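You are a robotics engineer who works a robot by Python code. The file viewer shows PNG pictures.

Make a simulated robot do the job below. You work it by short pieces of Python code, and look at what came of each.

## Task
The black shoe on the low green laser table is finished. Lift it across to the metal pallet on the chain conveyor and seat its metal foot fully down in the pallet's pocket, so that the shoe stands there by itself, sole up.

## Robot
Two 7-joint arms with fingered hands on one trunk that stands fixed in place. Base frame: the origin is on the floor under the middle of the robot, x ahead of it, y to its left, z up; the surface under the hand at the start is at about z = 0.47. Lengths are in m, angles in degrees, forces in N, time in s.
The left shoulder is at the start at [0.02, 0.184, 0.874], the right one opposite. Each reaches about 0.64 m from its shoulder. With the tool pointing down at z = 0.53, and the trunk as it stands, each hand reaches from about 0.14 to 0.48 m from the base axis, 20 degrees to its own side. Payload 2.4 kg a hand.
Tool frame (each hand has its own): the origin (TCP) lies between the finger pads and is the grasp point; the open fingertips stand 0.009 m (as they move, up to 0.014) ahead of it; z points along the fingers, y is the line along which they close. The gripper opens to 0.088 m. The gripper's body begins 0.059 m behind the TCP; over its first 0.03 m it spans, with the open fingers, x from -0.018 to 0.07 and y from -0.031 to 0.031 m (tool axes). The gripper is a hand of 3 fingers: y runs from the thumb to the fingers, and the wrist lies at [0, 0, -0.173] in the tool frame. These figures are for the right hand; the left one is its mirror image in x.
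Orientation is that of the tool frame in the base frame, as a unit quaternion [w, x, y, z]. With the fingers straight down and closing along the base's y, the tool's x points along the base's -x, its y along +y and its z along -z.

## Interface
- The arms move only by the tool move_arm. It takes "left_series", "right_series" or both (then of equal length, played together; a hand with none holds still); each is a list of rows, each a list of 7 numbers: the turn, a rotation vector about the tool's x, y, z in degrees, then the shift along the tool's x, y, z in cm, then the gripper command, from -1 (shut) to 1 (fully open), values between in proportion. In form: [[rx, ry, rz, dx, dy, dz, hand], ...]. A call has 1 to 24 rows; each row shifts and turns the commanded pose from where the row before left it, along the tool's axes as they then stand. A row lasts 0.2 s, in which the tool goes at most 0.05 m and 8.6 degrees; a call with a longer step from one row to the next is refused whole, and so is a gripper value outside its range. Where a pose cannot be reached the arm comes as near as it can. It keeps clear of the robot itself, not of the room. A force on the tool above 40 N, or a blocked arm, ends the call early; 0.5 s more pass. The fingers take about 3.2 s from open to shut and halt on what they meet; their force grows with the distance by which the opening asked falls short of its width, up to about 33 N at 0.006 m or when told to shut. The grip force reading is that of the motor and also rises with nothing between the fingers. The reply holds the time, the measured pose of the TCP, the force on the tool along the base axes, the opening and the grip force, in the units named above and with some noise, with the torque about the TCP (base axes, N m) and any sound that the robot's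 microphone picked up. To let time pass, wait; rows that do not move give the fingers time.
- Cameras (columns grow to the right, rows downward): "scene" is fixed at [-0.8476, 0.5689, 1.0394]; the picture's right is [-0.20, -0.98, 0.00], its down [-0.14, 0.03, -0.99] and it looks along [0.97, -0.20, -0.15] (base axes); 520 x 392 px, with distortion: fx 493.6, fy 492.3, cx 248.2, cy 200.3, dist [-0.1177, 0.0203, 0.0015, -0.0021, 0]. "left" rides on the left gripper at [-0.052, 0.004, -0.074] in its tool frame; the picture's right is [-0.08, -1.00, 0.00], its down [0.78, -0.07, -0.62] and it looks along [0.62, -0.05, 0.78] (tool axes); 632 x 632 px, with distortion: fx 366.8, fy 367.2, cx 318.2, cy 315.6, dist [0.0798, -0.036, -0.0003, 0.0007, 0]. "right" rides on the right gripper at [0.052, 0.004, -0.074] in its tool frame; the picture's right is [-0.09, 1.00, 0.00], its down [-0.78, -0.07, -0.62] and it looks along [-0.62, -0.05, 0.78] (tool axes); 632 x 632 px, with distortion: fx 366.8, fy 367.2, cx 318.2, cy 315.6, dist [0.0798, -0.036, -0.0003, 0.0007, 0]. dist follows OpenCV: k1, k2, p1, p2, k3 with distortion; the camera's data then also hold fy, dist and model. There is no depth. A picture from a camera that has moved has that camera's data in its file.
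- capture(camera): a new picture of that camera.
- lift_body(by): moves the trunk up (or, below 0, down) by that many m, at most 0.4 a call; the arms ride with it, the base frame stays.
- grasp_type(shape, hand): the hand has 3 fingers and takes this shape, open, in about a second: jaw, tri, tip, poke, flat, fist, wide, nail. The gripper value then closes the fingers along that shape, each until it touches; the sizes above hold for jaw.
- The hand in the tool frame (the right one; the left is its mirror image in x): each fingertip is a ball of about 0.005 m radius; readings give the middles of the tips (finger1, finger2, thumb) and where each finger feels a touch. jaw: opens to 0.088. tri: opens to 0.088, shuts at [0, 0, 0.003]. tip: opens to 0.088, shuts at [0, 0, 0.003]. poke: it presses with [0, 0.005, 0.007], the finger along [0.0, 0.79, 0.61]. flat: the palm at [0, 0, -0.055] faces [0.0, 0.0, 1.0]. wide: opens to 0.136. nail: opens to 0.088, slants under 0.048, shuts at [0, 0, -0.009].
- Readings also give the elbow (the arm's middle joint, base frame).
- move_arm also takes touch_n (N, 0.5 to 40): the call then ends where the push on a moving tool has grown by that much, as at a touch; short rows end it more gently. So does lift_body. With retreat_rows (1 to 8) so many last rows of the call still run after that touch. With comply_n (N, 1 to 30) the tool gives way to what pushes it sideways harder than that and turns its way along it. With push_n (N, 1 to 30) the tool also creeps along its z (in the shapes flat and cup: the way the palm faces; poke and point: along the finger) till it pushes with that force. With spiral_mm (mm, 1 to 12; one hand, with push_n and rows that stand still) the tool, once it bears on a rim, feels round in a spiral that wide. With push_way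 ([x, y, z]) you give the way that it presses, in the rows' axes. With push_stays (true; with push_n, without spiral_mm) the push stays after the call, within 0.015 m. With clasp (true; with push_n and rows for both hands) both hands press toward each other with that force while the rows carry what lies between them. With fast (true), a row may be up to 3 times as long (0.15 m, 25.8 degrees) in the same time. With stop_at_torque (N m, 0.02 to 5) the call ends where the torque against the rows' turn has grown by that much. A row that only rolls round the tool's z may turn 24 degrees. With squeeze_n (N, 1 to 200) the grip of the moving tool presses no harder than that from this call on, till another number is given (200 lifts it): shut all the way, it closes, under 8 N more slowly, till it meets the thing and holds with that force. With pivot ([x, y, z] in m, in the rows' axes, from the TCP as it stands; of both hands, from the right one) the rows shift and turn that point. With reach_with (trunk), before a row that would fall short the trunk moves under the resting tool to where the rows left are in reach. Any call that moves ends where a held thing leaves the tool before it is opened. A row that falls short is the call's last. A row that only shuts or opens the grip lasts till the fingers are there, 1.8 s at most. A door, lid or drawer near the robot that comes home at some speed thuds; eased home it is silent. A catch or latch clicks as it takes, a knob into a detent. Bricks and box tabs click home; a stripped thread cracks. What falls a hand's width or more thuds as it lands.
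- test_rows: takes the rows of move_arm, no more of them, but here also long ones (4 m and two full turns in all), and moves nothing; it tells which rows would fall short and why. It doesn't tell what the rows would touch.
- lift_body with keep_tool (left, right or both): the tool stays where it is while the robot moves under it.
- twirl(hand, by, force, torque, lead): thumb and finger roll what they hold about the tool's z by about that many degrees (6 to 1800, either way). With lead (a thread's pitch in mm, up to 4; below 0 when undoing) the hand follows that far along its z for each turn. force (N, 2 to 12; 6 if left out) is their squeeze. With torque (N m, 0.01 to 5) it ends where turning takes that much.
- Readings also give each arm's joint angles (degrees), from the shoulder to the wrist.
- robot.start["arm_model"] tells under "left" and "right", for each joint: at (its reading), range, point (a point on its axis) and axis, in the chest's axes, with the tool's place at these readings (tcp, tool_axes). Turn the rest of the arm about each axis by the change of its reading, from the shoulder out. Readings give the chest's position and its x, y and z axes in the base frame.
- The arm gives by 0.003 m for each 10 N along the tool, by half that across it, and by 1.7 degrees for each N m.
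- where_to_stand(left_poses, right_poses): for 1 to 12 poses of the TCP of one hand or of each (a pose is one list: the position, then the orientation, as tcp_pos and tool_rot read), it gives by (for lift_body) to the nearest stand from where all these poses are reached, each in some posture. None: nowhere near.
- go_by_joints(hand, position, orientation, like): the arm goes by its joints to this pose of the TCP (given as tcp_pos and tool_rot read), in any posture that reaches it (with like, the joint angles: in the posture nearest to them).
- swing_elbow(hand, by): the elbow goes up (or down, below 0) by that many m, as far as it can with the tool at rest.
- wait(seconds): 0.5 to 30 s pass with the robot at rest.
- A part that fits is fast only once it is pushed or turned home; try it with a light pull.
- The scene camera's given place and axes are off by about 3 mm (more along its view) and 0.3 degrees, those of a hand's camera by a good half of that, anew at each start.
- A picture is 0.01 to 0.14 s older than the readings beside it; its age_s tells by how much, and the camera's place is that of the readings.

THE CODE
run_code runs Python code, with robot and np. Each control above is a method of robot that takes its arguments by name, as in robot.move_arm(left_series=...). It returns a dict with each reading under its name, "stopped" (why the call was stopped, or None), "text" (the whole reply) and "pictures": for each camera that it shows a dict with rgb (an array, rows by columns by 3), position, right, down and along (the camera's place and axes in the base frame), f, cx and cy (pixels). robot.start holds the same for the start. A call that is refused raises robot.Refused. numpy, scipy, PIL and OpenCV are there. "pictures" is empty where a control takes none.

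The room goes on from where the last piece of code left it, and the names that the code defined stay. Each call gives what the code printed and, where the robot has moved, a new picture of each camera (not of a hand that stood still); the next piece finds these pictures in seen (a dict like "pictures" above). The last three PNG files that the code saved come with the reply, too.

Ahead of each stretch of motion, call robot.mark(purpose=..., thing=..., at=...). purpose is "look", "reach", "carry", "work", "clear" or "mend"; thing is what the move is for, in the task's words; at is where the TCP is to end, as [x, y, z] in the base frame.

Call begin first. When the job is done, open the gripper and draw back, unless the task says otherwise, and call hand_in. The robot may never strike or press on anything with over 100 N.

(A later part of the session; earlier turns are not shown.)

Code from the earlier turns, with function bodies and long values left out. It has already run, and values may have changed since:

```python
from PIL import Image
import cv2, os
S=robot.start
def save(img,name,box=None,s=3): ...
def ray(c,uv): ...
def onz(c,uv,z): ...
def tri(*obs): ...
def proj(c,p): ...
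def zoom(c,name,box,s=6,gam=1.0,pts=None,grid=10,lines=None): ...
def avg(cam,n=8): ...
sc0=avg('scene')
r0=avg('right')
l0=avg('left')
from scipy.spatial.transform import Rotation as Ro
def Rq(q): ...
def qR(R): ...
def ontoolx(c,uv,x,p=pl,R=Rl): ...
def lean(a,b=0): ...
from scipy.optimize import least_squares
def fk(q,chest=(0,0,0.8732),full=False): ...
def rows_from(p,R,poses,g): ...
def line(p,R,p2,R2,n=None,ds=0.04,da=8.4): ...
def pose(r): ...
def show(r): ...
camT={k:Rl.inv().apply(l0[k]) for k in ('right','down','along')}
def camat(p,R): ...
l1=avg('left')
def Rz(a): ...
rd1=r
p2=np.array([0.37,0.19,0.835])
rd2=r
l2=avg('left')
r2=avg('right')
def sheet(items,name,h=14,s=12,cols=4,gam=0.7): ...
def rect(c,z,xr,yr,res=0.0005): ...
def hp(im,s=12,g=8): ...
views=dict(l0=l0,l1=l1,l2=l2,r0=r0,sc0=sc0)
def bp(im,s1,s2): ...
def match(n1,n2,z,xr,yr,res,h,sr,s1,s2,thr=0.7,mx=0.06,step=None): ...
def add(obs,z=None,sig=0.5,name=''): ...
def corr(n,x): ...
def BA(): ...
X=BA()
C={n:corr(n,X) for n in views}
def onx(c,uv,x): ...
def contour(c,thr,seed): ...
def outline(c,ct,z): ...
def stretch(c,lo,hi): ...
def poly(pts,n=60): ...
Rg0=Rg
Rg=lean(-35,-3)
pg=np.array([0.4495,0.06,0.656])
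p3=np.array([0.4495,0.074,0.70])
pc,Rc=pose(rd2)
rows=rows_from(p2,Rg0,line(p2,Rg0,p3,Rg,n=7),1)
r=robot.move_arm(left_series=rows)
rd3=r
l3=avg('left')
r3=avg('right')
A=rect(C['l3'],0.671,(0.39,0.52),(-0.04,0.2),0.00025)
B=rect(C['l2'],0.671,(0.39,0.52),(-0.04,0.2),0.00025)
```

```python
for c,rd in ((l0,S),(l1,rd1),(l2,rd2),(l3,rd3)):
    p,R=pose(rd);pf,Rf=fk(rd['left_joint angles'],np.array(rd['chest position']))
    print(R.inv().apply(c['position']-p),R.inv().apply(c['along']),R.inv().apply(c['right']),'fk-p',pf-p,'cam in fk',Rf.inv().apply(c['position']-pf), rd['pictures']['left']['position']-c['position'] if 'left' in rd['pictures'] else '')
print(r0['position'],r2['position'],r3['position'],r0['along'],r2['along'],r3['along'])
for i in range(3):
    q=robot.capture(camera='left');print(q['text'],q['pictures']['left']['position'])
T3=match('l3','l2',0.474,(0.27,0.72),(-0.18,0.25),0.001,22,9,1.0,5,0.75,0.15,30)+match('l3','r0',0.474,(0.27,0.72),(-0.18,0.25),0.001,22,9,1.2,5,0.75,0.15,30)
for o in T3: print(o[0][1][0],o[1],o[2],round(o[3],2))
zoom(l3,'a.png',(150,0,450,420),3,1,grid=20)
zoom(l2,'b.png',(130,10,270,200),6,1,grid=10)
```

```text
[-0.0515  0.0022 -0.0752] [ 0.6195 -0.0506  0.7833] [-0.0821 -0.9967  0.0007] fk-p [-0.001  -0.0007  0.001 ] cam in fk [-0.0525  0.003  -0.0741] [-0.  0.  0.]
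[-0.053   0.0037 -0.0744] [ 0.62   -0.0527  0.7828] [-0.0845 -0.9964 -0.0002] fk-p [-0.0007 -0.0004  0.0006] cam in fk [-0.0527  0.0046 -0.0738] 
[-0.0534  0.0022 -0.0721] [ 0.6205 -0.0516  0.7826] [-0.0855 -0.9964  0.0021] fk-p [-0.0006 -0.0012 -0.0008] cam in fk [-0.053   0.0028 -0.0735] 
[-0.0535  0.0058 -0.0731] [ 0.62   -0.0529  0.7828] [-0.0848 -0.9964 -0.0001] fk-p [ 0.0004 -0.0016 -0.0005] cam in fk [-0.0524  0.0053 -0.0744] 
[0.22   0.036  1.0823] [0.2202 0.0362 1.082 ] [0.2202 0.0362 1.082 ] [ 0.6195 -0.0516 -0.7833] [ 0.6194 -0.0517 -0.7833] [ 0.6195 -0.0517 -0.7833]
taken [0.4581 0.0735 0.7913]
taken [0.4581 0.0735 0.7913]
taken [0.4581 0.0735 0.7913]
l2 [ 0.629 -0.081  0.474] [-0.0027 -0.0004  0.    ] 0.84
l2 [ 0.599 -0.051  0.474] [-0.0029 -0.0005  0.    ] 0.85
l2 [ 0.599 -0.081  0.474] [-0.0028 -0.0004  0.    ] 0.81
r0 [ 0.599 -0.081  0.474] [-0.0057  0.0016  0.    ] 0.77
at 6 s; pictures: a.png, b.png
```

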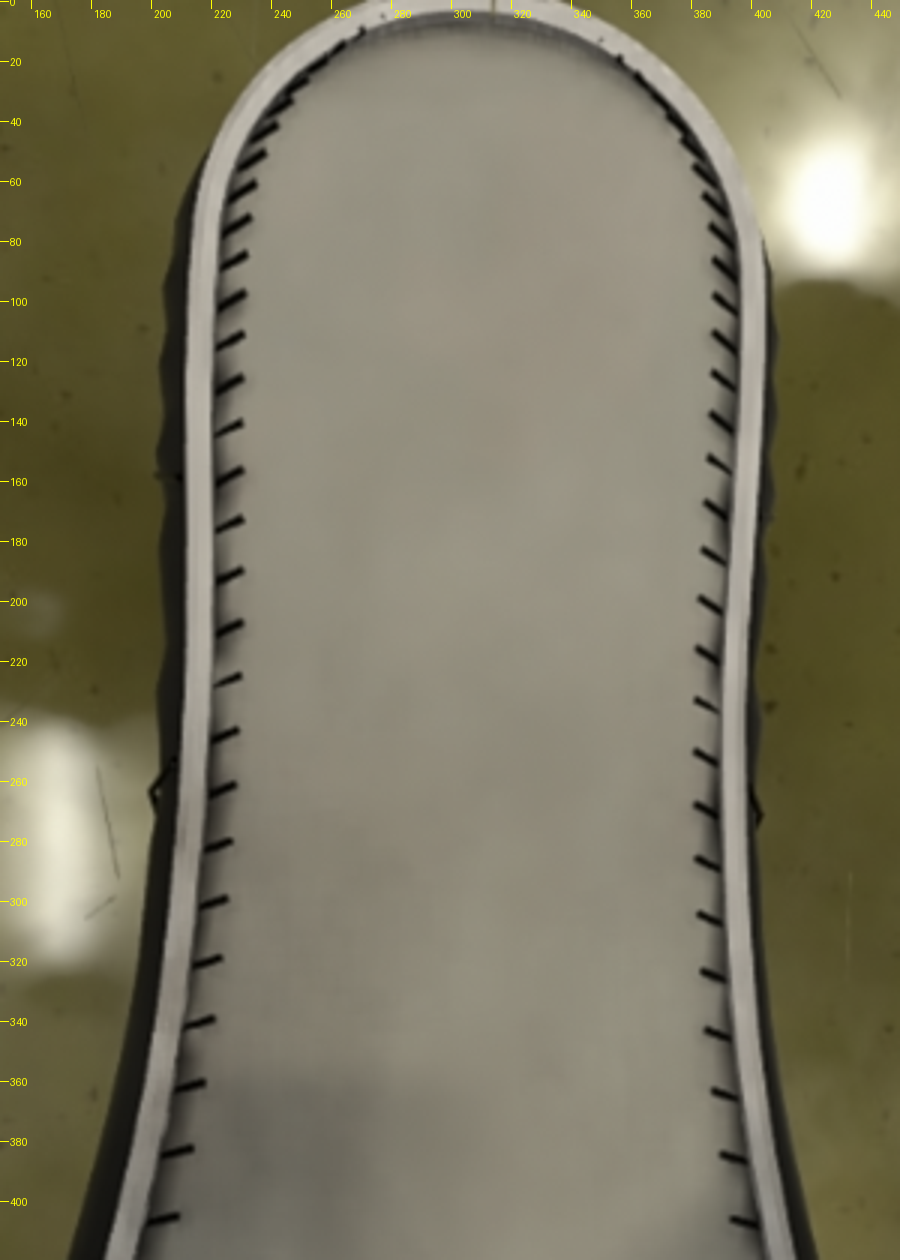

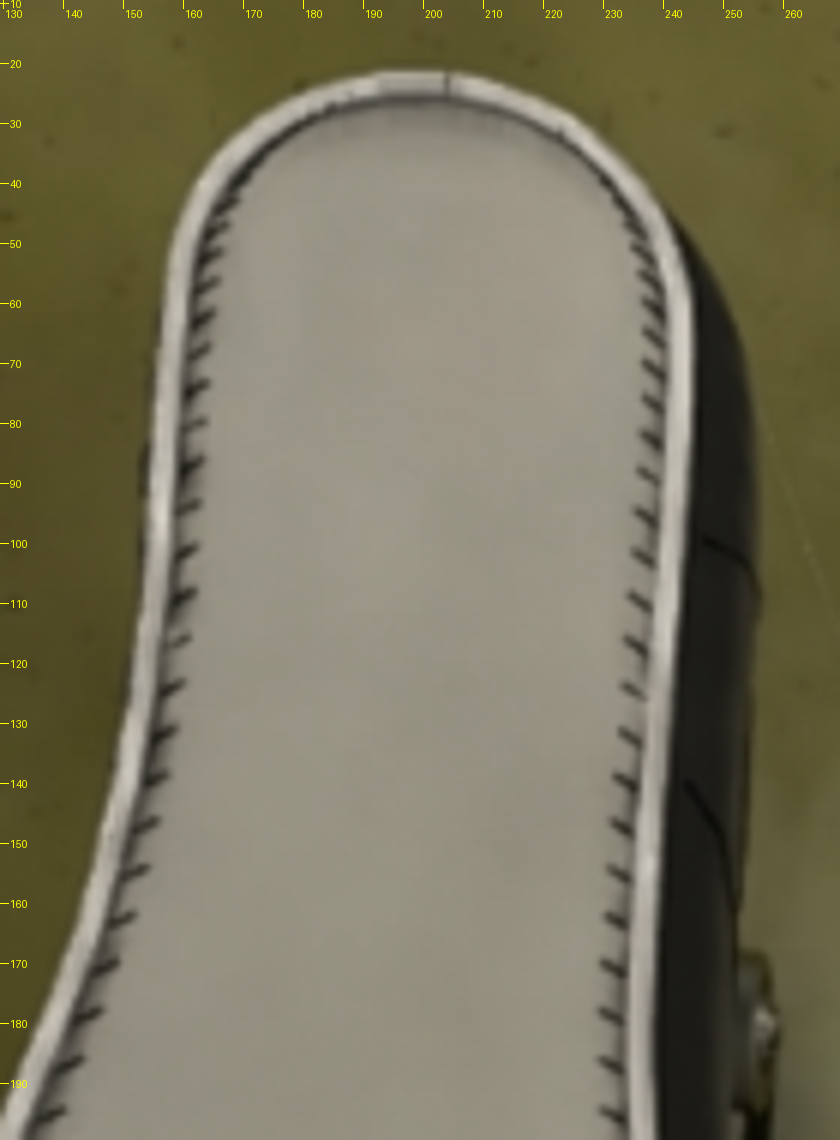

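```python
pg=np.array([0.4503,0.06,0.656])
rows=rows_from(p3,Rg,line(p3,Rg,pg,Rg,n=5),1)
r=robot.move_arm(left_series=rows,touch_n=3);show(r);rd4=r
l4=avg('left');r4=avg('right');sc4=avg('scene')
zoom(r4,'a.png',(260,130,560,330),4,0.8,grid=20)
zoom(sc4,'b.png',(255,200,385,335),8,0.55,grid=10)
```

```text
stopped: None
time_s: 8.5
left_tcp_pos: [0.4495, 0.0603, 0.6565]
left_tool_rot: [0.196, 0.681, 0.667, -0.232]
left_contact_force: [0.2, -0.1, 0.3]
left_torque: [0.03, 0.01, 0.0]
left_gripper_width: 0.0878
left_grip_force: 0.1
left_shape: jaw
left_fingertips: [[-0.008, 0.0485, 0.0034], [0.0081, 0.0489, 0.003], [-0.0004, -0.0499, 0.0023]]
left_joint angles: [101.8, -1.2, 5.7, 44.9, 33.9, -63.5, -16.1]
left_elbow: [0.2596, 0.1787, 0.895]
left joints allow a turn about the tool's z of: [170.0, -190.0]
trunk travel left (down, up): [-0.087, 0.743]
chest position: [0.0009, -0.0004, 0.8724]
at 9 s; pictures: scene, left, a.png, b.png
```

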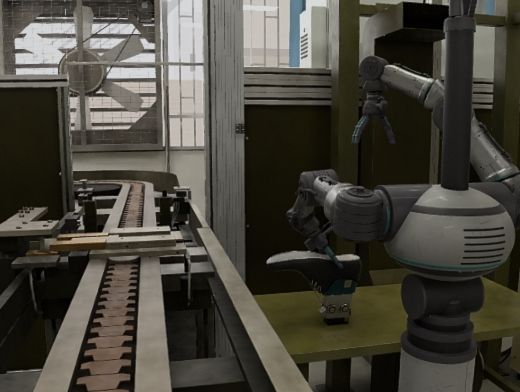

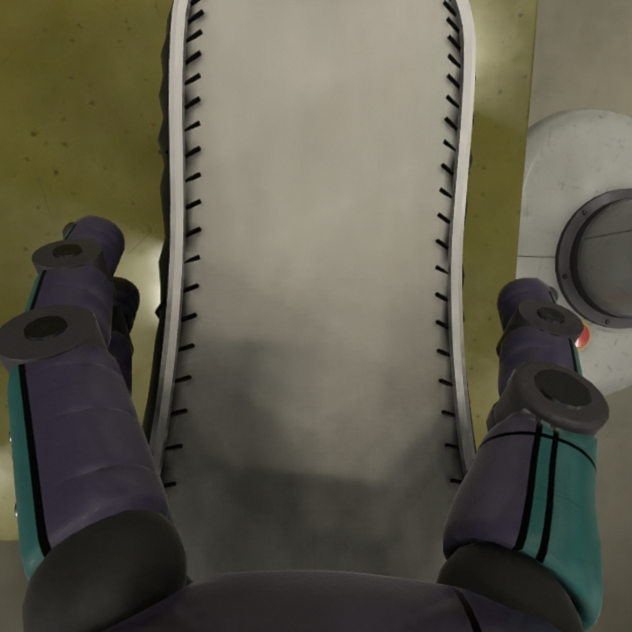

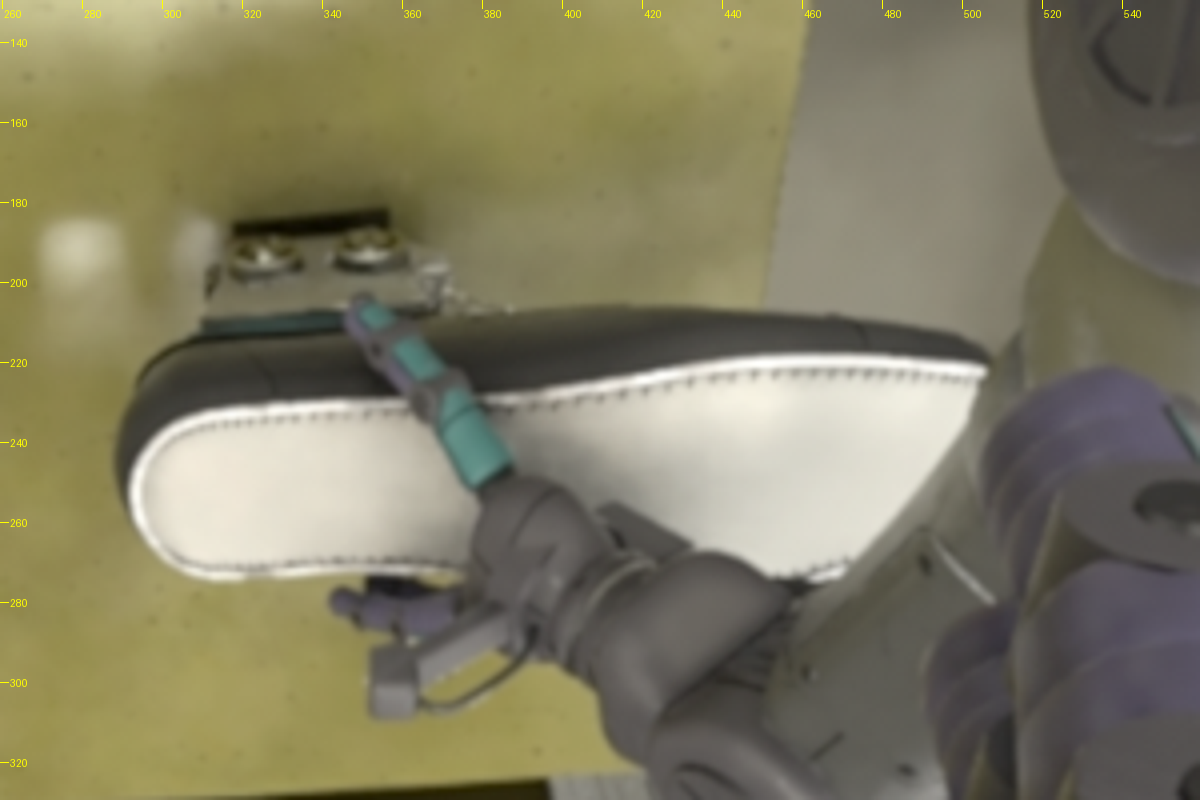

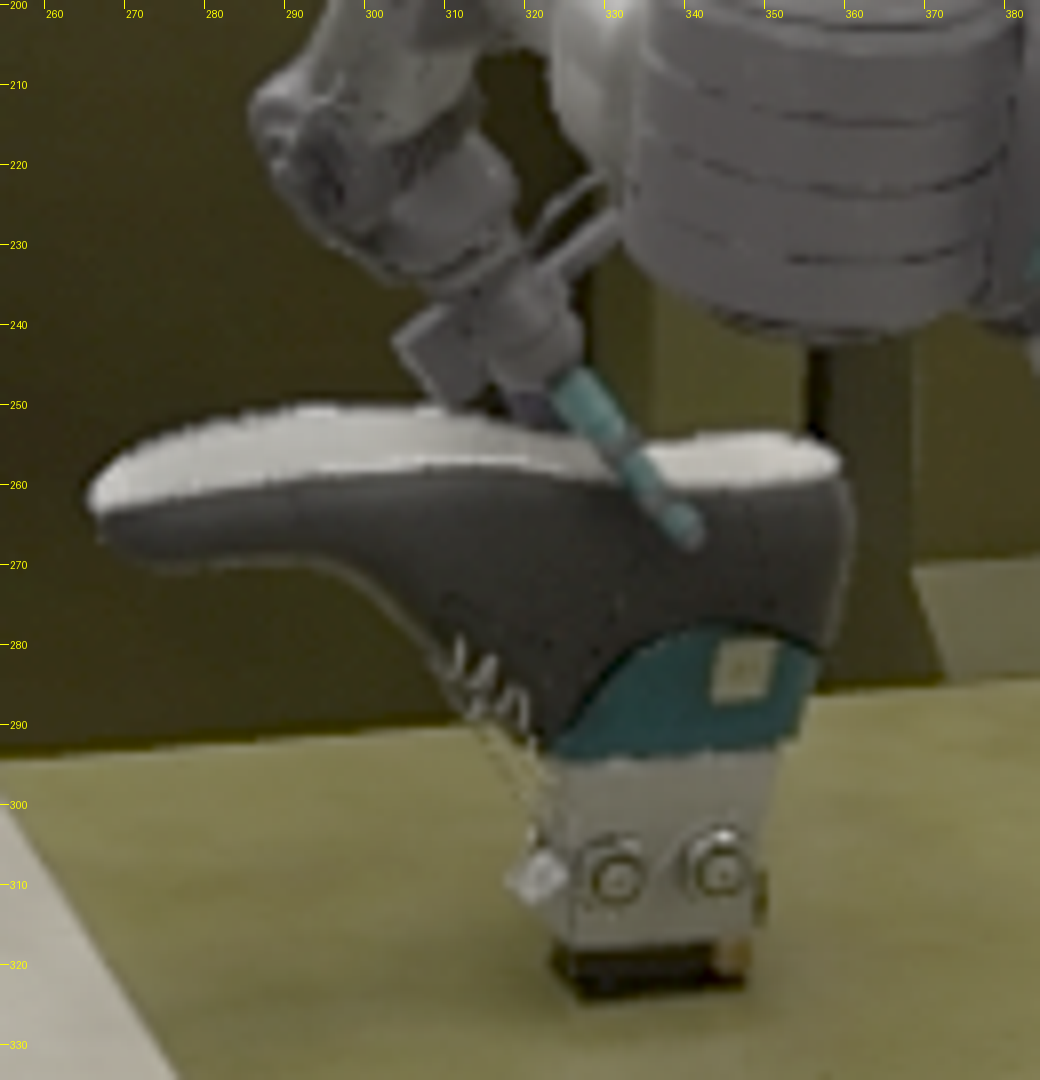

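```python
r=robot.move_arm(left_series=[[0,0,0,0,0,0,-1]]*3);show(r);rd5=r
l5=avg('left');r5=avg('right');sc5=avg('scene')
zoom(r5,'a.png',(260,130,560,330),4,0.8,grid=20)
zoom(sc5,'b.png',(255,200,385,335),8,0.55,grid=10)
```

```text
stopped: None
time_s: 10.9
left_tcp_pos: [0.4484, 0.0603, 0.6567]
left_tool_rot: [0.197, 0.681, 0.667, -0.23]
left_contact_force: [-1.8, -0.4, 2.1]
left_mean force: [0.14, -0.12, 0.57]
left_torque: [0.02, -0.07, 0.02]
left_gripper_width: 0.0598
left_grip_force: 32.7
left_shape: jaw
left_fingertips: [[-0.0085, 0.036, 0.0046], [0.0082, 0.0394, 0.0038], [0.0001, -0.0349, 0.003]]
left_touch: [[-0.0073, 0.0339, 0.0042], [0.0075, 0.0371, 0.0053], [0.0003, -0.0315, 0.0024]]
left_joint angles: [102.1, -1.1, 5.7, 45.2, 33.9, -63.3, -16.1]
left_elbow: [0.2585, 0.1772, 0.8999]
left joints allow a turn about the tool's z of: [170.0, -190.0]
trunk travel left (down, up): [-0.087, 0.743]
chest position: [0.0007, -0.0005, 0.8724]
at 11 s; pictures: scene, left, a.png, b.png
```

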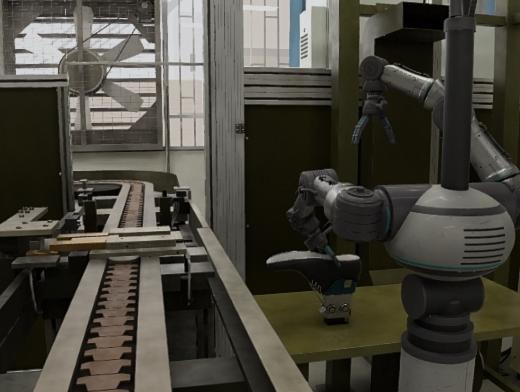

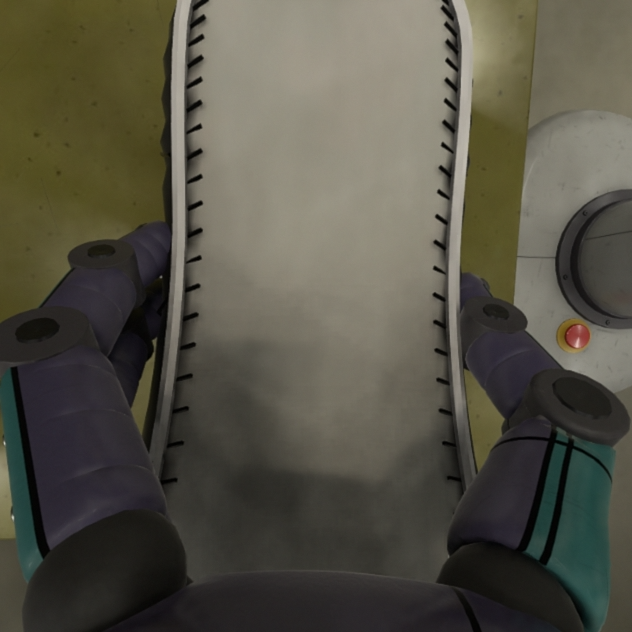

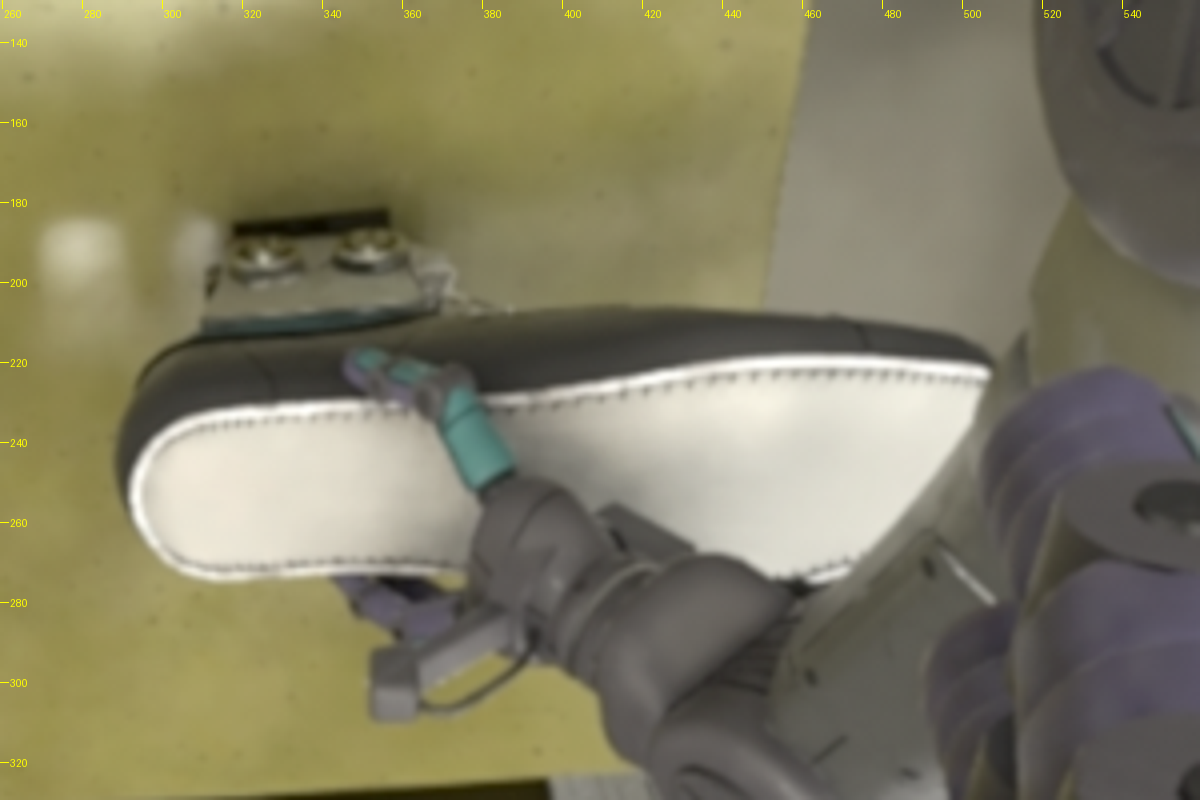

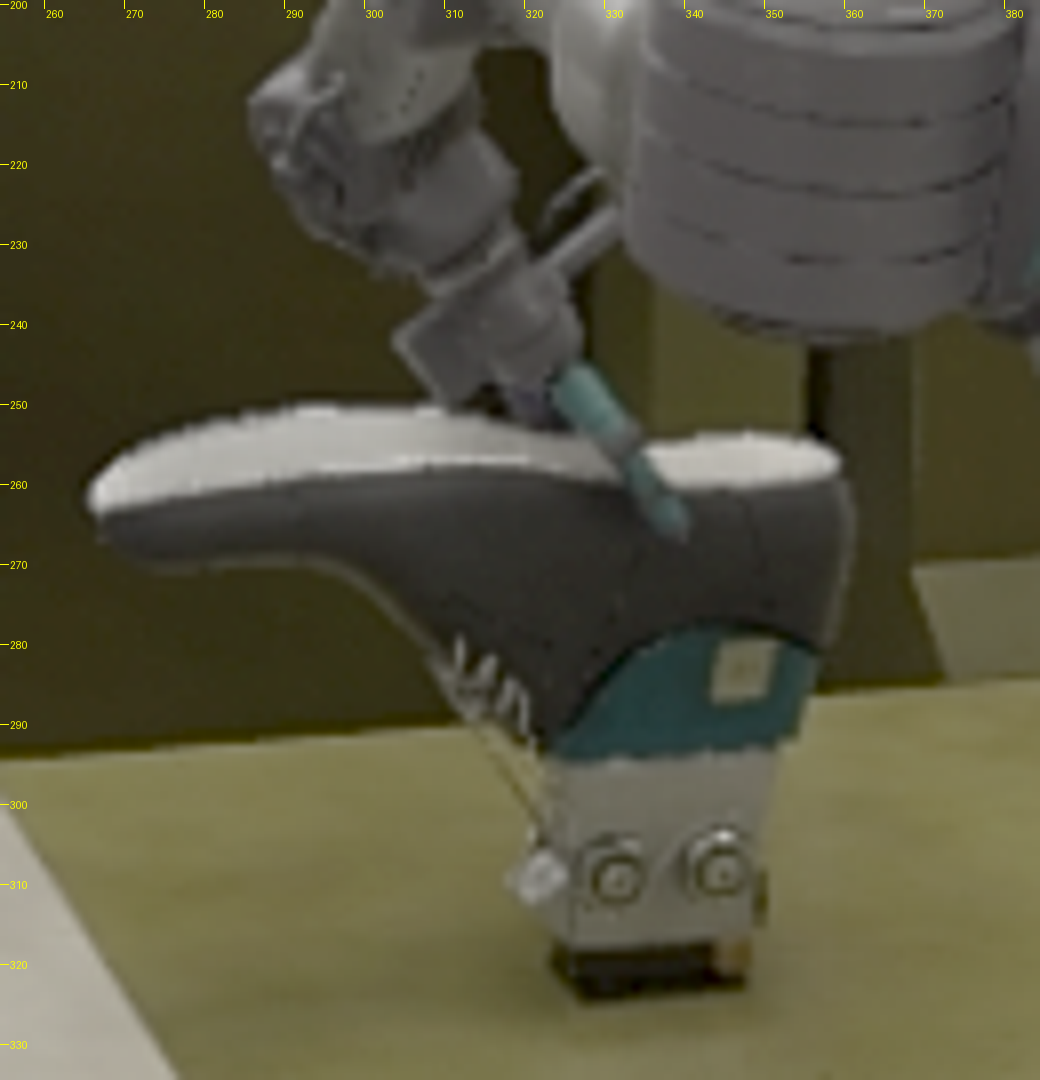

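```python
robot.mark(purpose="carry",thing="black shoe",at=[0.347,0.606,0.952])
p6=pg+[0,0,0.04]
rows=rows_from(pg,Rg,[(pg+[0,0,h],Rg) for h in (0.003,0.008,0.016,0.028,0.04)],-1)
r=robot.move_arm(left_series=rows);show(r);rd6=r
l6=avg('left');r6=avg('right');sc6=avg('scene')
zoom(r6,'a.png',(260,130,560,330),4,0.8,grid=20)
zoom(sc6,'b.png',(255,200,385,335),8,0.55,grid=10)
```

```text
stopped: None
time_s: 12.3
left_tcp_pos: [0.4511, 0.0615, 0.697]
left_tool_rot: [0.195, 0.68, 0.668, -0.231]
left_contact_force: [1.0, 1.7, -14.5]
left_torque: [0.03, 0.0, -0.02]
left_gripper_width: 0.0596
left_grip_force: 33.0
left_shape: jaw
left_fingertips: [[-0.0085, 0.036, 0.0046], [0.008, 0.0371, 0.0046], [0.0005, -0.0343, 0.0031]]
left_touch: [[-0.0071, 0.034, 0.0041], [0.0083, 0.0365, 0.0054], [-0.0002, -0.0316, 0.003]]
left_joint angles: [108.8, -1.1, 5.7, 48.5, 33.2, -65.9, -13.5]
left_elbow: [0.2564, 0.1759, 0.9267]
left joints allow a turn about the tool's z of: [180.0, -190.0]
trunk travel left (down, up): [-0.087, 0.743]
chest position: [0.0017, -0.0007, 0.8725]
at 12 s; pictures: scene, left, a.png, b.png
```

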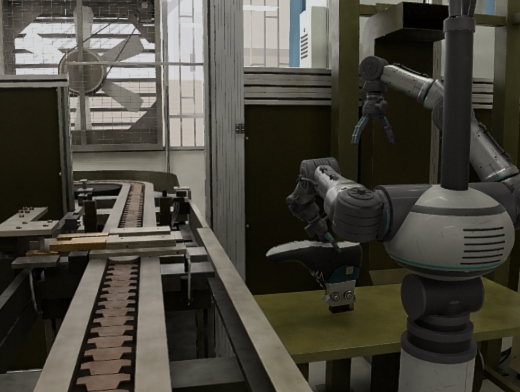

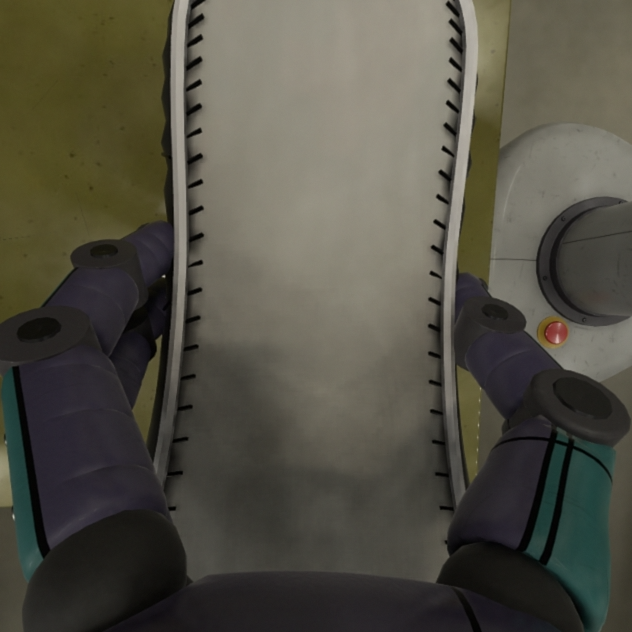

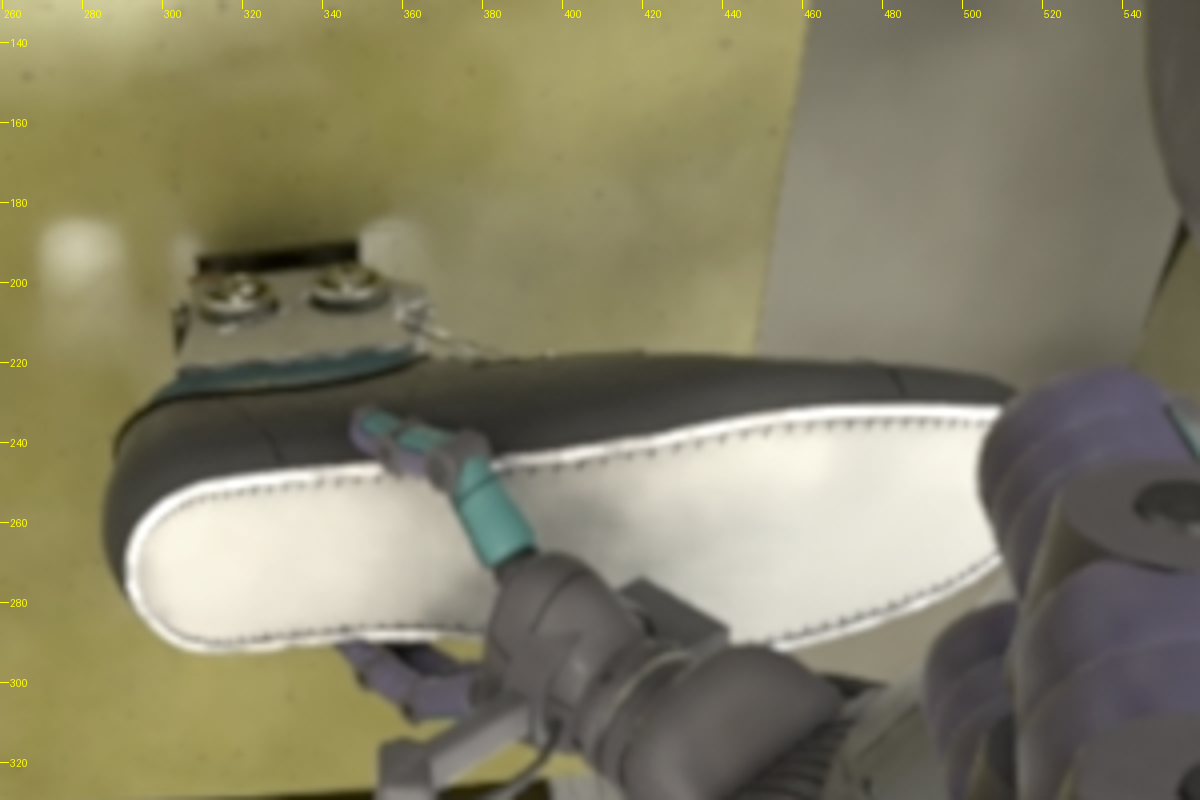

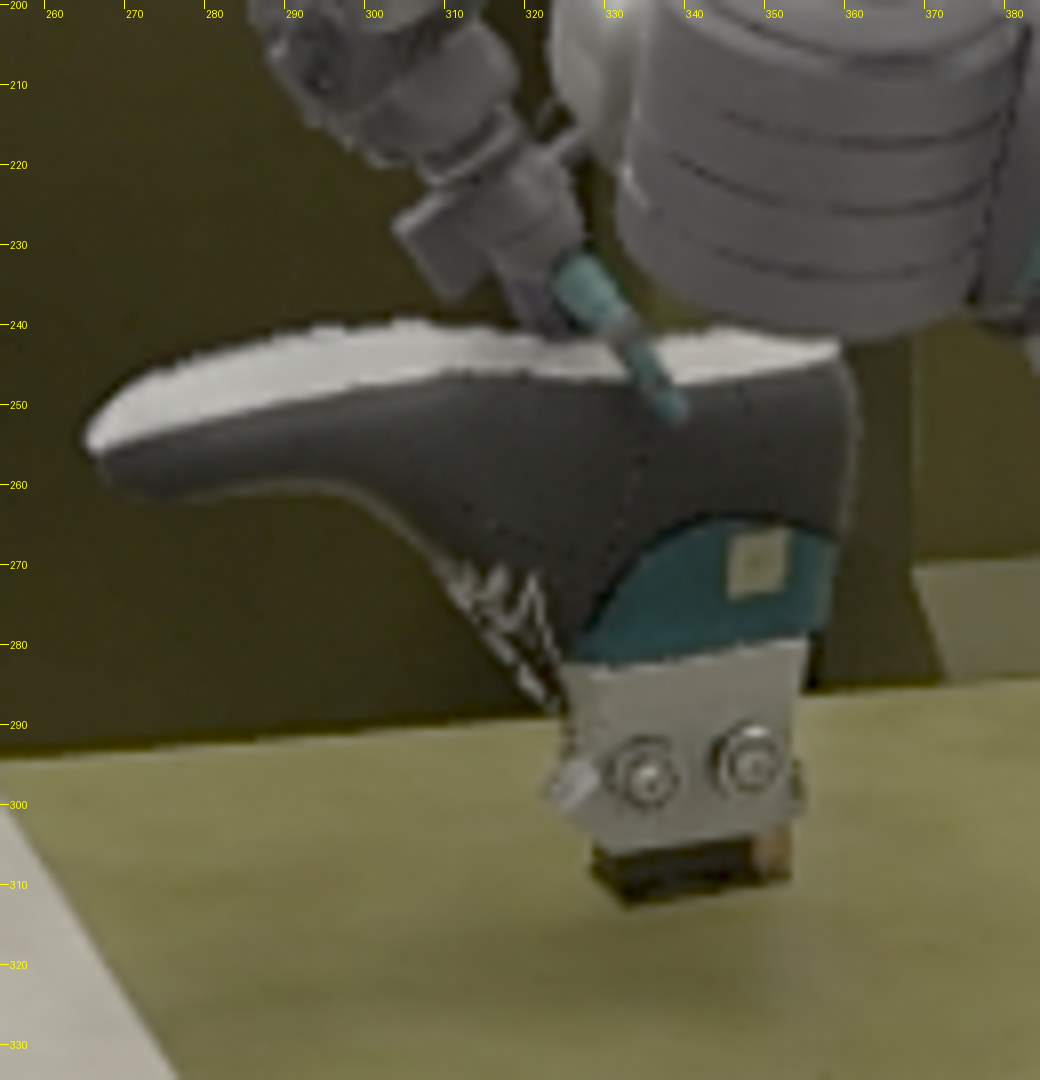

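```python
r=robot.wait(seconds=1.0);show(r);rd7=r
l7=avg('left');r7=avg('right');sc7=avg('scene')
def stitches(c,k=13,thr=0.45,amin=12):
    g=c['rgb'].astype(np.float32).mean(2)
    bg=cv2.morphologyEx(g,cv2.MORPH_CLOSE,np.ones((k,1),np.uint8));d=(bg-g)/(bg+3)
    m=((d>thr*0.6)&(bg>45)).astype(np.uint8);n,lab,st,cen=cv2.connectedComponentsWithStats(m);out=[]
    for i in range(1,n):
        ys,xs=np.where(lab==i);w=(bg-g)[ys,xs]
        if amin<=len(ys)<220 and d[ys,xs].max()>thr and st[i,2]>=5 and st[i,3]<18: out.append([(xs*w).sum()/w.sum(),(ys*w).sum()/w.sum()])
    return np.array(out)
ST={n:stitches(c) for n,c in dict(l3=l3,l4=l4,l5=l5,l6=l6,l7=l7).items()}
ims=[]
for n,c in dict(l3=l3,l4=l4,l7=l7).items():
    zoom(c,'/tmp/t.png',(150,0,490,560),1.5,1,pts=ST[n],grid=50);ims.append(np.array(Image.open('/tmp/t.png')))
Image.fromarray(np.hstack(ims)).save('a.png')
for n in ST:
    s=ST[n];print(n,'L',s[(s[:,0]<316)&(s[:,0]>160)].round(1).tolist());print(n,'R',s[(s[:,0]>316)&(s[:,0]<465)].round(1).tolist())
```

```text
stopped: None
time_s: 13.3
left_tcp_pos: [0.4505, 0.0589, 0.6972]
left_tool_rot: [0.195, 0.681, 0.667, -0.231]
left_contact_force: [-0.3, -0.8, -15.3]
left_mean force: [0.21, -0.13, -14.75]
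left_torque: [-0.09, -0.01, 0.0]
left_gripper_width: 0.0596
left_grip_force: 33.3
left_shape: jaw
left_fingertips: [[-0.0085, 0.036, 0.0046], [0.008, 0.0371, 0.0046], [0.0005, -0.0343, 0.0031]]
left_touch: [[-0.007, 0.0339, 0.0037], [0.0088, 0.0358, 0.0045], [0.0007, -0.0316, 0.003]]
left_joint angles: [108.8, -1.1, 5.8, 48.6, 33.3, -65.9, -13.6]
left_elbow: [0.2538, 0.1772, 0.9245]
trunk travel left (down, up): [-0.087, 0.743]
chest position: [0.0018, -0.0008, 0.8725]
l3 L [[263.5, 1.5], [215.3, 58.9], [230.6, 63.0], [229.2, 74.2], [228.3, 86.1], [227.3, 99.6], [227.1, 112.8], [226.9, 127.2], [226.8, 142.0], [226.7, 158.0], [227.0, 174.0], [226.5, 191.3], [226.8, 208.7], [226.6, 226.0], [225.3, 244.3], [200.8, 263.8], [224.8, 262.3], [223.2, 281.0], [221.6, 300.2], [219.2, 320.0], [216.8, 340.3], [214.5, 361.2], [209.5, 383.3], [203.8, 406.8], [199.2, 428.8], [193.7, 452.5], [189.7, 476.1], [185.3, 499.6], [181.2, 522.8]]
l3 R [[344.6, 1.4], [389.1, 77.3], [389.8, 88.1], [390.6, 100.3], [390.4, 113.0], [389.9, 125.9], [389.5, 139.9], [388.2, 153.7], [387.6, 169.2], [386.6, 184.5], [385.7, 200.9], [385.0, 217.7], [384.1, 234.2], [384.2, 251.7], [383.8, 269.0], [384.4, 287.0], [385.5, 305.6], [386.4, 324.4], [388.0, 344.1], [390.3, 364.2], [393.3, 385.3], [397.3, 406.8], [401.7, 429.6], [404.9, 451.0], [408.4, 473.5], [411.0, 495.6], [413.7, 517.5], [415.6, 538.8], [417.3, 559.7]]
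l4 L [[194.7, 1.6], [196.8, 15.6], [195.0, 34.9], [193.8, 56.7], [193.3, 78.4], [194.1, 101.5], [193.5, 125.3], [194.4, 150.8], [193.9, 176.5], [194.6, 203.3], [195.3, 230.6], [193.4, 258.5], [192.2, 287.1], [191.2, 316.0], [189.0, 346.2], [185.8, 377.8], [184.6, 410.4]]
l4 R [[448.3, 6.9], [451.0, 23.0], [451.7, 40.2], [452.8, 59.7], [452.0, 80.0], [451.0, 100.4], [449.2, 122.1], [447.8, 144.2], [445.0, 167.5], [444.2, 192.0], [442.5, 217.4], [440.0, 242.7], [440.1, 268.9], [439.8, 295.8], [439.4, 322.9], [441.3, 351.7], [443.5, 381.6], [445.8, 412.5]]
l5 L [[200.5, 3.3], [199.5, 19.8], [197.0, 39.3], [196.0, 60.6], [195.1, 81.9], [196.0, 104.6], [195.4, 128.0], [196.4, 152.7], [195.4, 178.3], [196.0, 204.6], [196.4, 231.6], [195.0, 258.8], [193.7, 287.0], [192.6, 315.4], [190.0, 345.1], [187.0, 376.1], [185.3, 408.2]]
l5 R [[445.3, 1.4], [445.6, 11.1], [448.8, 27.4], [449.5, 44.5], [450.4, 63.5], [449.3, 83.1], [448.7, 103.4], [447.2, 125.1], [445.7, 146.7], [442.5, 169.4], [441.8, 193.6], [440.2, 218.5], [437.9, 243.7], [437.8, 269.4], [437.5, 296.0], [437.0, 322.7], [439.2, 351.1], [441.0, 380.5], [443.3, 411.0], [444.2, 442.8], [438.7, 579.5]]
l6 L [[197.7, 2.5], [197.7, 19.3], [195.9, 39.8], [194.7, 62.3], [194.6, 84.5], [195.5, 108.0], [195.2, 132.1], [196.7, 157.4], [196.0, 183.2], [197.0, 209.5], [197.9, 236.2], [196.4, 263.2], [195.7, 290.6], [195.1, 318.1], [193.4, 346.7], [190.5, 376.2], [187.3, 406.8], [182.7, 438.9], [172.1, 508.0]]
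l6 R [[451.3, 7.4], [454.0, 43.3], [454.1, 63.4], [452.6, 84.2], [451.0, 105.5], [448.6, 128.0], [446.3, 150.4], [442.3, 173.7], [441.0, 198.3], [438.5, 223.5], [435.5, 248.7], [434.3, 274.2], [433.4, 300.5], [431.8, 326.6], [432.7, 354.0], [433.3, 382.3], [434.3, 411.4], [435.3, 441.5], [437.5, 473.5], [443.1, 507.5]]
l7 L [[184.6, 1.6], [180.9, 27.5], [181.9, 54.0], [182.6, 80.6], [185.7, 107.3], [186.7, 134.8], [190.1, 162.3], [190.8, 190.1], [193.4, 217.7], [195.7, 245.0], [195.4, 272.2], [197.0, 298.9], [198.1, 325.6], [197.8, 352.6], [195.6, 380.1], [194.5, 407.8], [190.8, 436.1], [189.1, 464.7], [184.8, 494.4], [179.8, 523.3]]
l7 R [[464.4, 100.6], [460.2, 126.3], [455.9, 151.7], [449.7, 177.0], [446.7, 203.6], [442.3, 229.9], [437.8, 255.7], [434.6, 281.3], [431.7, 307.0], [428.7, 332.4], [428.4, 358.6], [427.1, 384.8], [426.3, 411.4], [425.8, 438.1], [426.9, 465.6], [429.2, 494.2], [432.3, 521.8], [435.1, 548.5], [436.8, 576.5]]
at 13 s; pictures: scene, t.png, a.png
```

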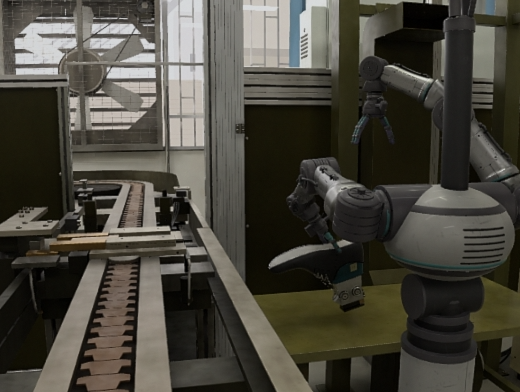

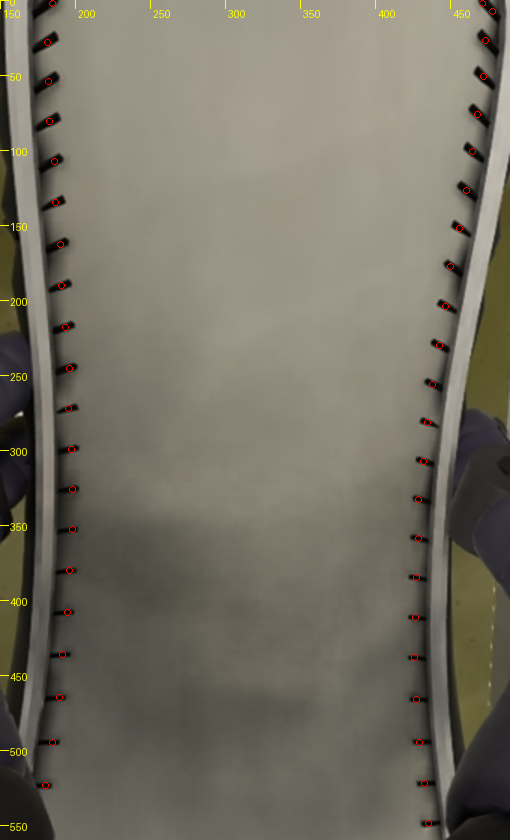

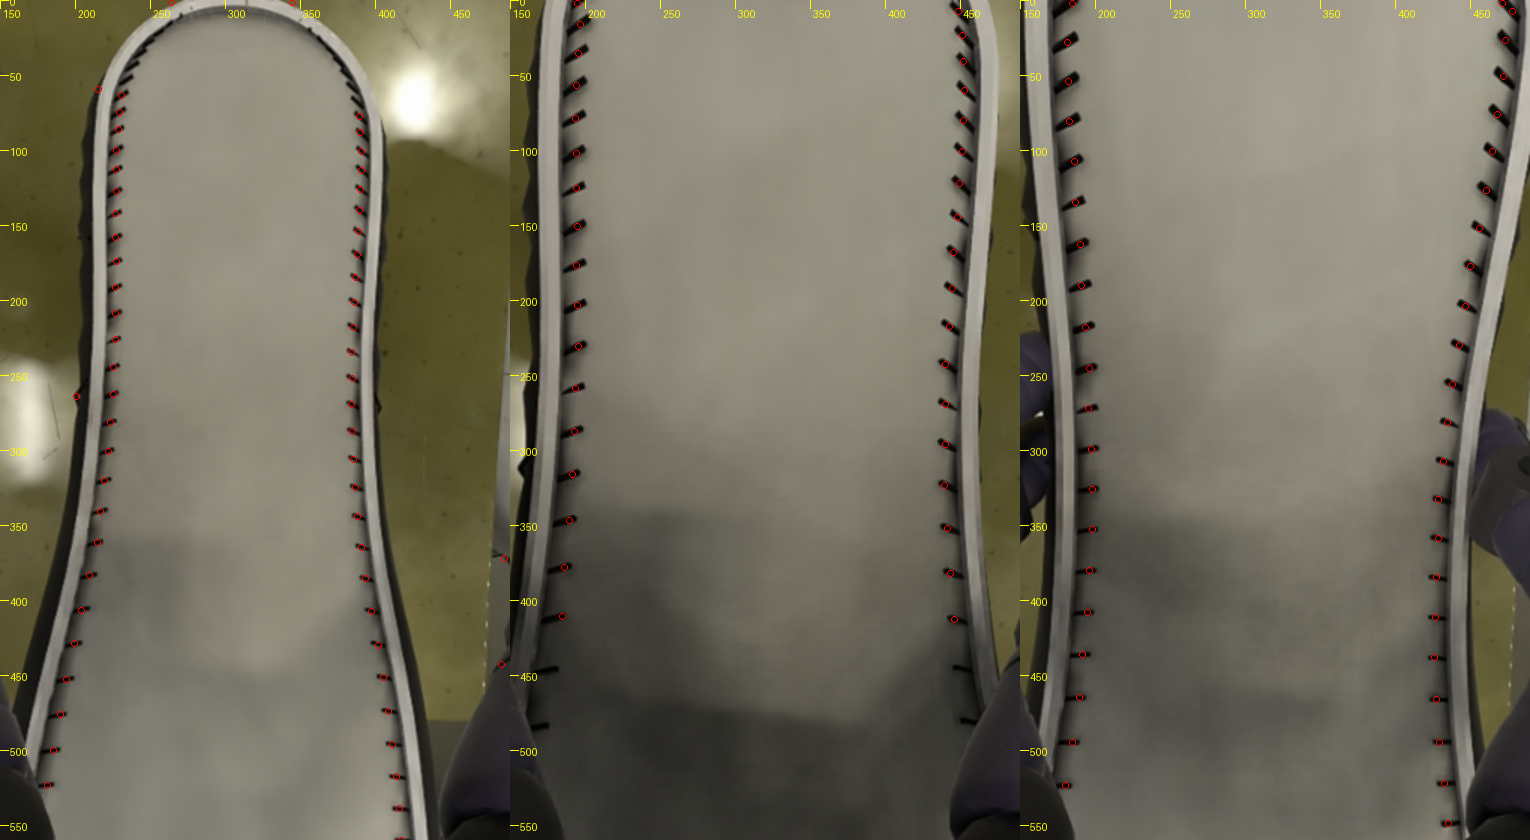

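```python
l8=robot.capture(camera='left')['pictures']['left'];sc8=robot.capture(camera='scene')['pictures']['scene'];r8=robot.capture(camera='right')['pictures']['right']
def idx(s,side,vthin):
    s=s[(s[:,0]<316)==(side=='L')];s=s[(s[:,0]>168)&(s[:,0]<480)&(s[:,1]>25)]
    s=s[np.argsort(s[:,1])];k=np.argmin(abs(s[:,1]-vthin));out={0:s[k]}
    for sg in (1,-1):
        last=s[k];i=0;j=k+sg
        while 0<=j<len(s):
            if abs(s[j,0]-last[0])<9:
                if abs(s[j,1]-last[1])>38: break
                i+=sg;out[i]=s[j];last=s[j]
            j+=sg
    return {(side,i):v for i,v in out.items()}
def both(s,a,b): return {**idx(s,'L',a),**idx(s,'R',b)}
I3=both(ST['l3'],226,234);I4=both(ST['l4'],258.5,268.9)
I4[('L',6)]=np.array([175,446.]);I4[('R',6)]=np.array([451,445.5])
# camera mount: nominal + fitted correction
camT['position']=np.array([-0.0523,0.004,-0.074])
def camfit(p,R):
    views['lx']=camat(p,R);c=corr('lx',X);del views['lx'];return c
c3=camfit(p3+[-0.0003,0.0002,0.0005],Rg);c4=camfit(pg+[-0.0003,0.0002,0.0005],Rg)
M={}
for k in I4:
    if k in I3 and -8<=k[1]<=5:
        p,e=tri((c3,tuple(I3[k])),(c4,tuple(I4[k])));M[k]=p;print(k,p,round(e[0]*1e3,2))
```

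```text
('L', 0) [0.4761 0.0554 0.6706] 0.02
('L', 1) [0.4765 0.061  0.6696] 0.02
('L', 2) [0.4764 0.0667 0.6706] 0.03
('L', 3) [0.4766 0.0726 0.6711] 0.11
('L', 4) [0.4768 0.0785 0.6724] 0.11
('L', 5) [0.4771 0.0848 0.6725] 0.39
('L', -1) [0.4765 0.0496 0.6674] 0.03
('L', -2) [0.4767 0.0442 0.6674] 0.01
('L', -3) [0.4761 0.0399 0.6705] 0.04
('L', -4) [0.4767 0.0341 0.6674] 0.01
('L', -5) [0.4765 0.03   0.669 ] 0.04
('L', -6) [0.4767 0.0251 0.6677] 0.01
('L', -7) [0.4765 0.0214 0.6688] 0.07
('L', -8) [0.4765 0.0176 0.6687] 0.02
('R', 0) [0.4255 0.0552 0.6691] 0.04
('R', 1) [0.4253 0.0609 0.6691] 0.06
('R', 2) [0.4253 0.0666 0.67  ] 0.08
('R', 3) [0.4252 0.0725 0.6714] 0.08
('R', 4) [0.4248 0.0785 0.6723] 0.09
('R', 5) [0.4247 0.0845 0.6737] 0.12
('R', -1) [0.4249 0.0494 0.6667] 0.04
('R', -2) [0.4254 0.0444 0.6681] 0.04
('R', -3) [0.4253 0.0392 0.6681] 0.04
('R', -4) [0.4248 0.0337 0.6664] 0.04
('R', -5) [0.4254 0.0297 0.6683] 0.04
('R', -6) [0.4249 0.0249 0.6671] 0.02
('R', -7) [0.4253 0.0211 0.6681] 0.02
('R', -8) [0.4253 0.0171 0.6679] 0.0
at 13 s; pictures: none, as the robot has not moved
```

```python
ks=list(M);Pm=np.array([M[k] for k in ks]);cf=np.polyfit(Pm[:,1],Pm[:,2],2)
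M={k:onz(c4,tuple(I4[k]),np.polyval(cf,M[k][1])) for k in ks}
foot0=np.array([0.4503,0.0495,0.474])
def shoepose(img,a,b,verbose=True):
    # motion of the shoe relative to the hand, expressed in the pick frame (hand at pg,Rg), about pg
    I=both(stitches(img),a,b);kk=[k for k in M if k in I];A=np.array([M[k] for k in kk]);U=np.array([I[k] for k in kk])
    f=lambda x:(proj(c4,pg+Ro.from_rotvec(x[:3],degrees=True).apply(A-pg)+x[3:]*1e-3)-U).ravel()
    s=least_squares(f,np.zeros(6),loss='soft_l1',f_scale=0.5)
    if verbose: print(len(kk),'rot deg',s.x[:3].round(2),'shift mm',s.x[3:].round(2),'rms',np.sqrt((s.fun**2).mean()).round(2))
    return s.x
shoepose(l5,258.8,269.4);shoepose(rd6['pictures']['left'],263,274);shoepose(l6,263,274);shoepose(l7,272,281);shoepose(l8,272,281)
print(rd6['pictures']['left']['age_s'],l6['age_s'],l7['age_s'],l8['age_s'])
zoom(r7,'a.png',(260,130,560,330),4,0.8,grid=20)
zoom(sc7,'b.png',(255,200,385,335),8,0.55,grid=10)
```

```text
28 rot deg [ 0.13  0.16 -0.11] shift mm [ 0.    0.02 -1.14] rms 0.18
Traceback (most recent call last):
  File "code25", line 12, in <module>
    shoepose(l5,258.8,269.4);shoepose(rd6['pictures']['left'],263,274);shoepose(l6,263,274);shoepose(l7,272,281);shoepose(l8,272,281)
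                                      ~~~~~~~~~~~~~~~^^^^^^^^
KeyError: 'left'
at 13 s; pictures: none, as the robot has not moved
```

```python
shoepose(l6,263,274);shoepose(l7,272,281);shoepose(l8,272,281)
print(l6['age_s'],l7['age_s'],l8['age_s'])
zoom(r7,'a.png',(260,130,560,330),4,0.8,grid=20)
zoom(sc7,'b.png',(255,200,385,335),8,0.55,grid=10)
```

```text
28 rot deg [-4.19  0.99 -0.35] shift mm [-0.03 -0.12 -3.13] rms 0.36
28 rot deg [-14.81   1.45   0.12] shift mm [-0.1  -0.88 -3.18] rms 0.46
28 rot deg [-14.8    1.44   0.12] shift mm [-0.1  -0.87 -3.18] rms 0.47
0.046 0.044 0.044
at 13 s; pictures: a.png, b.png
```

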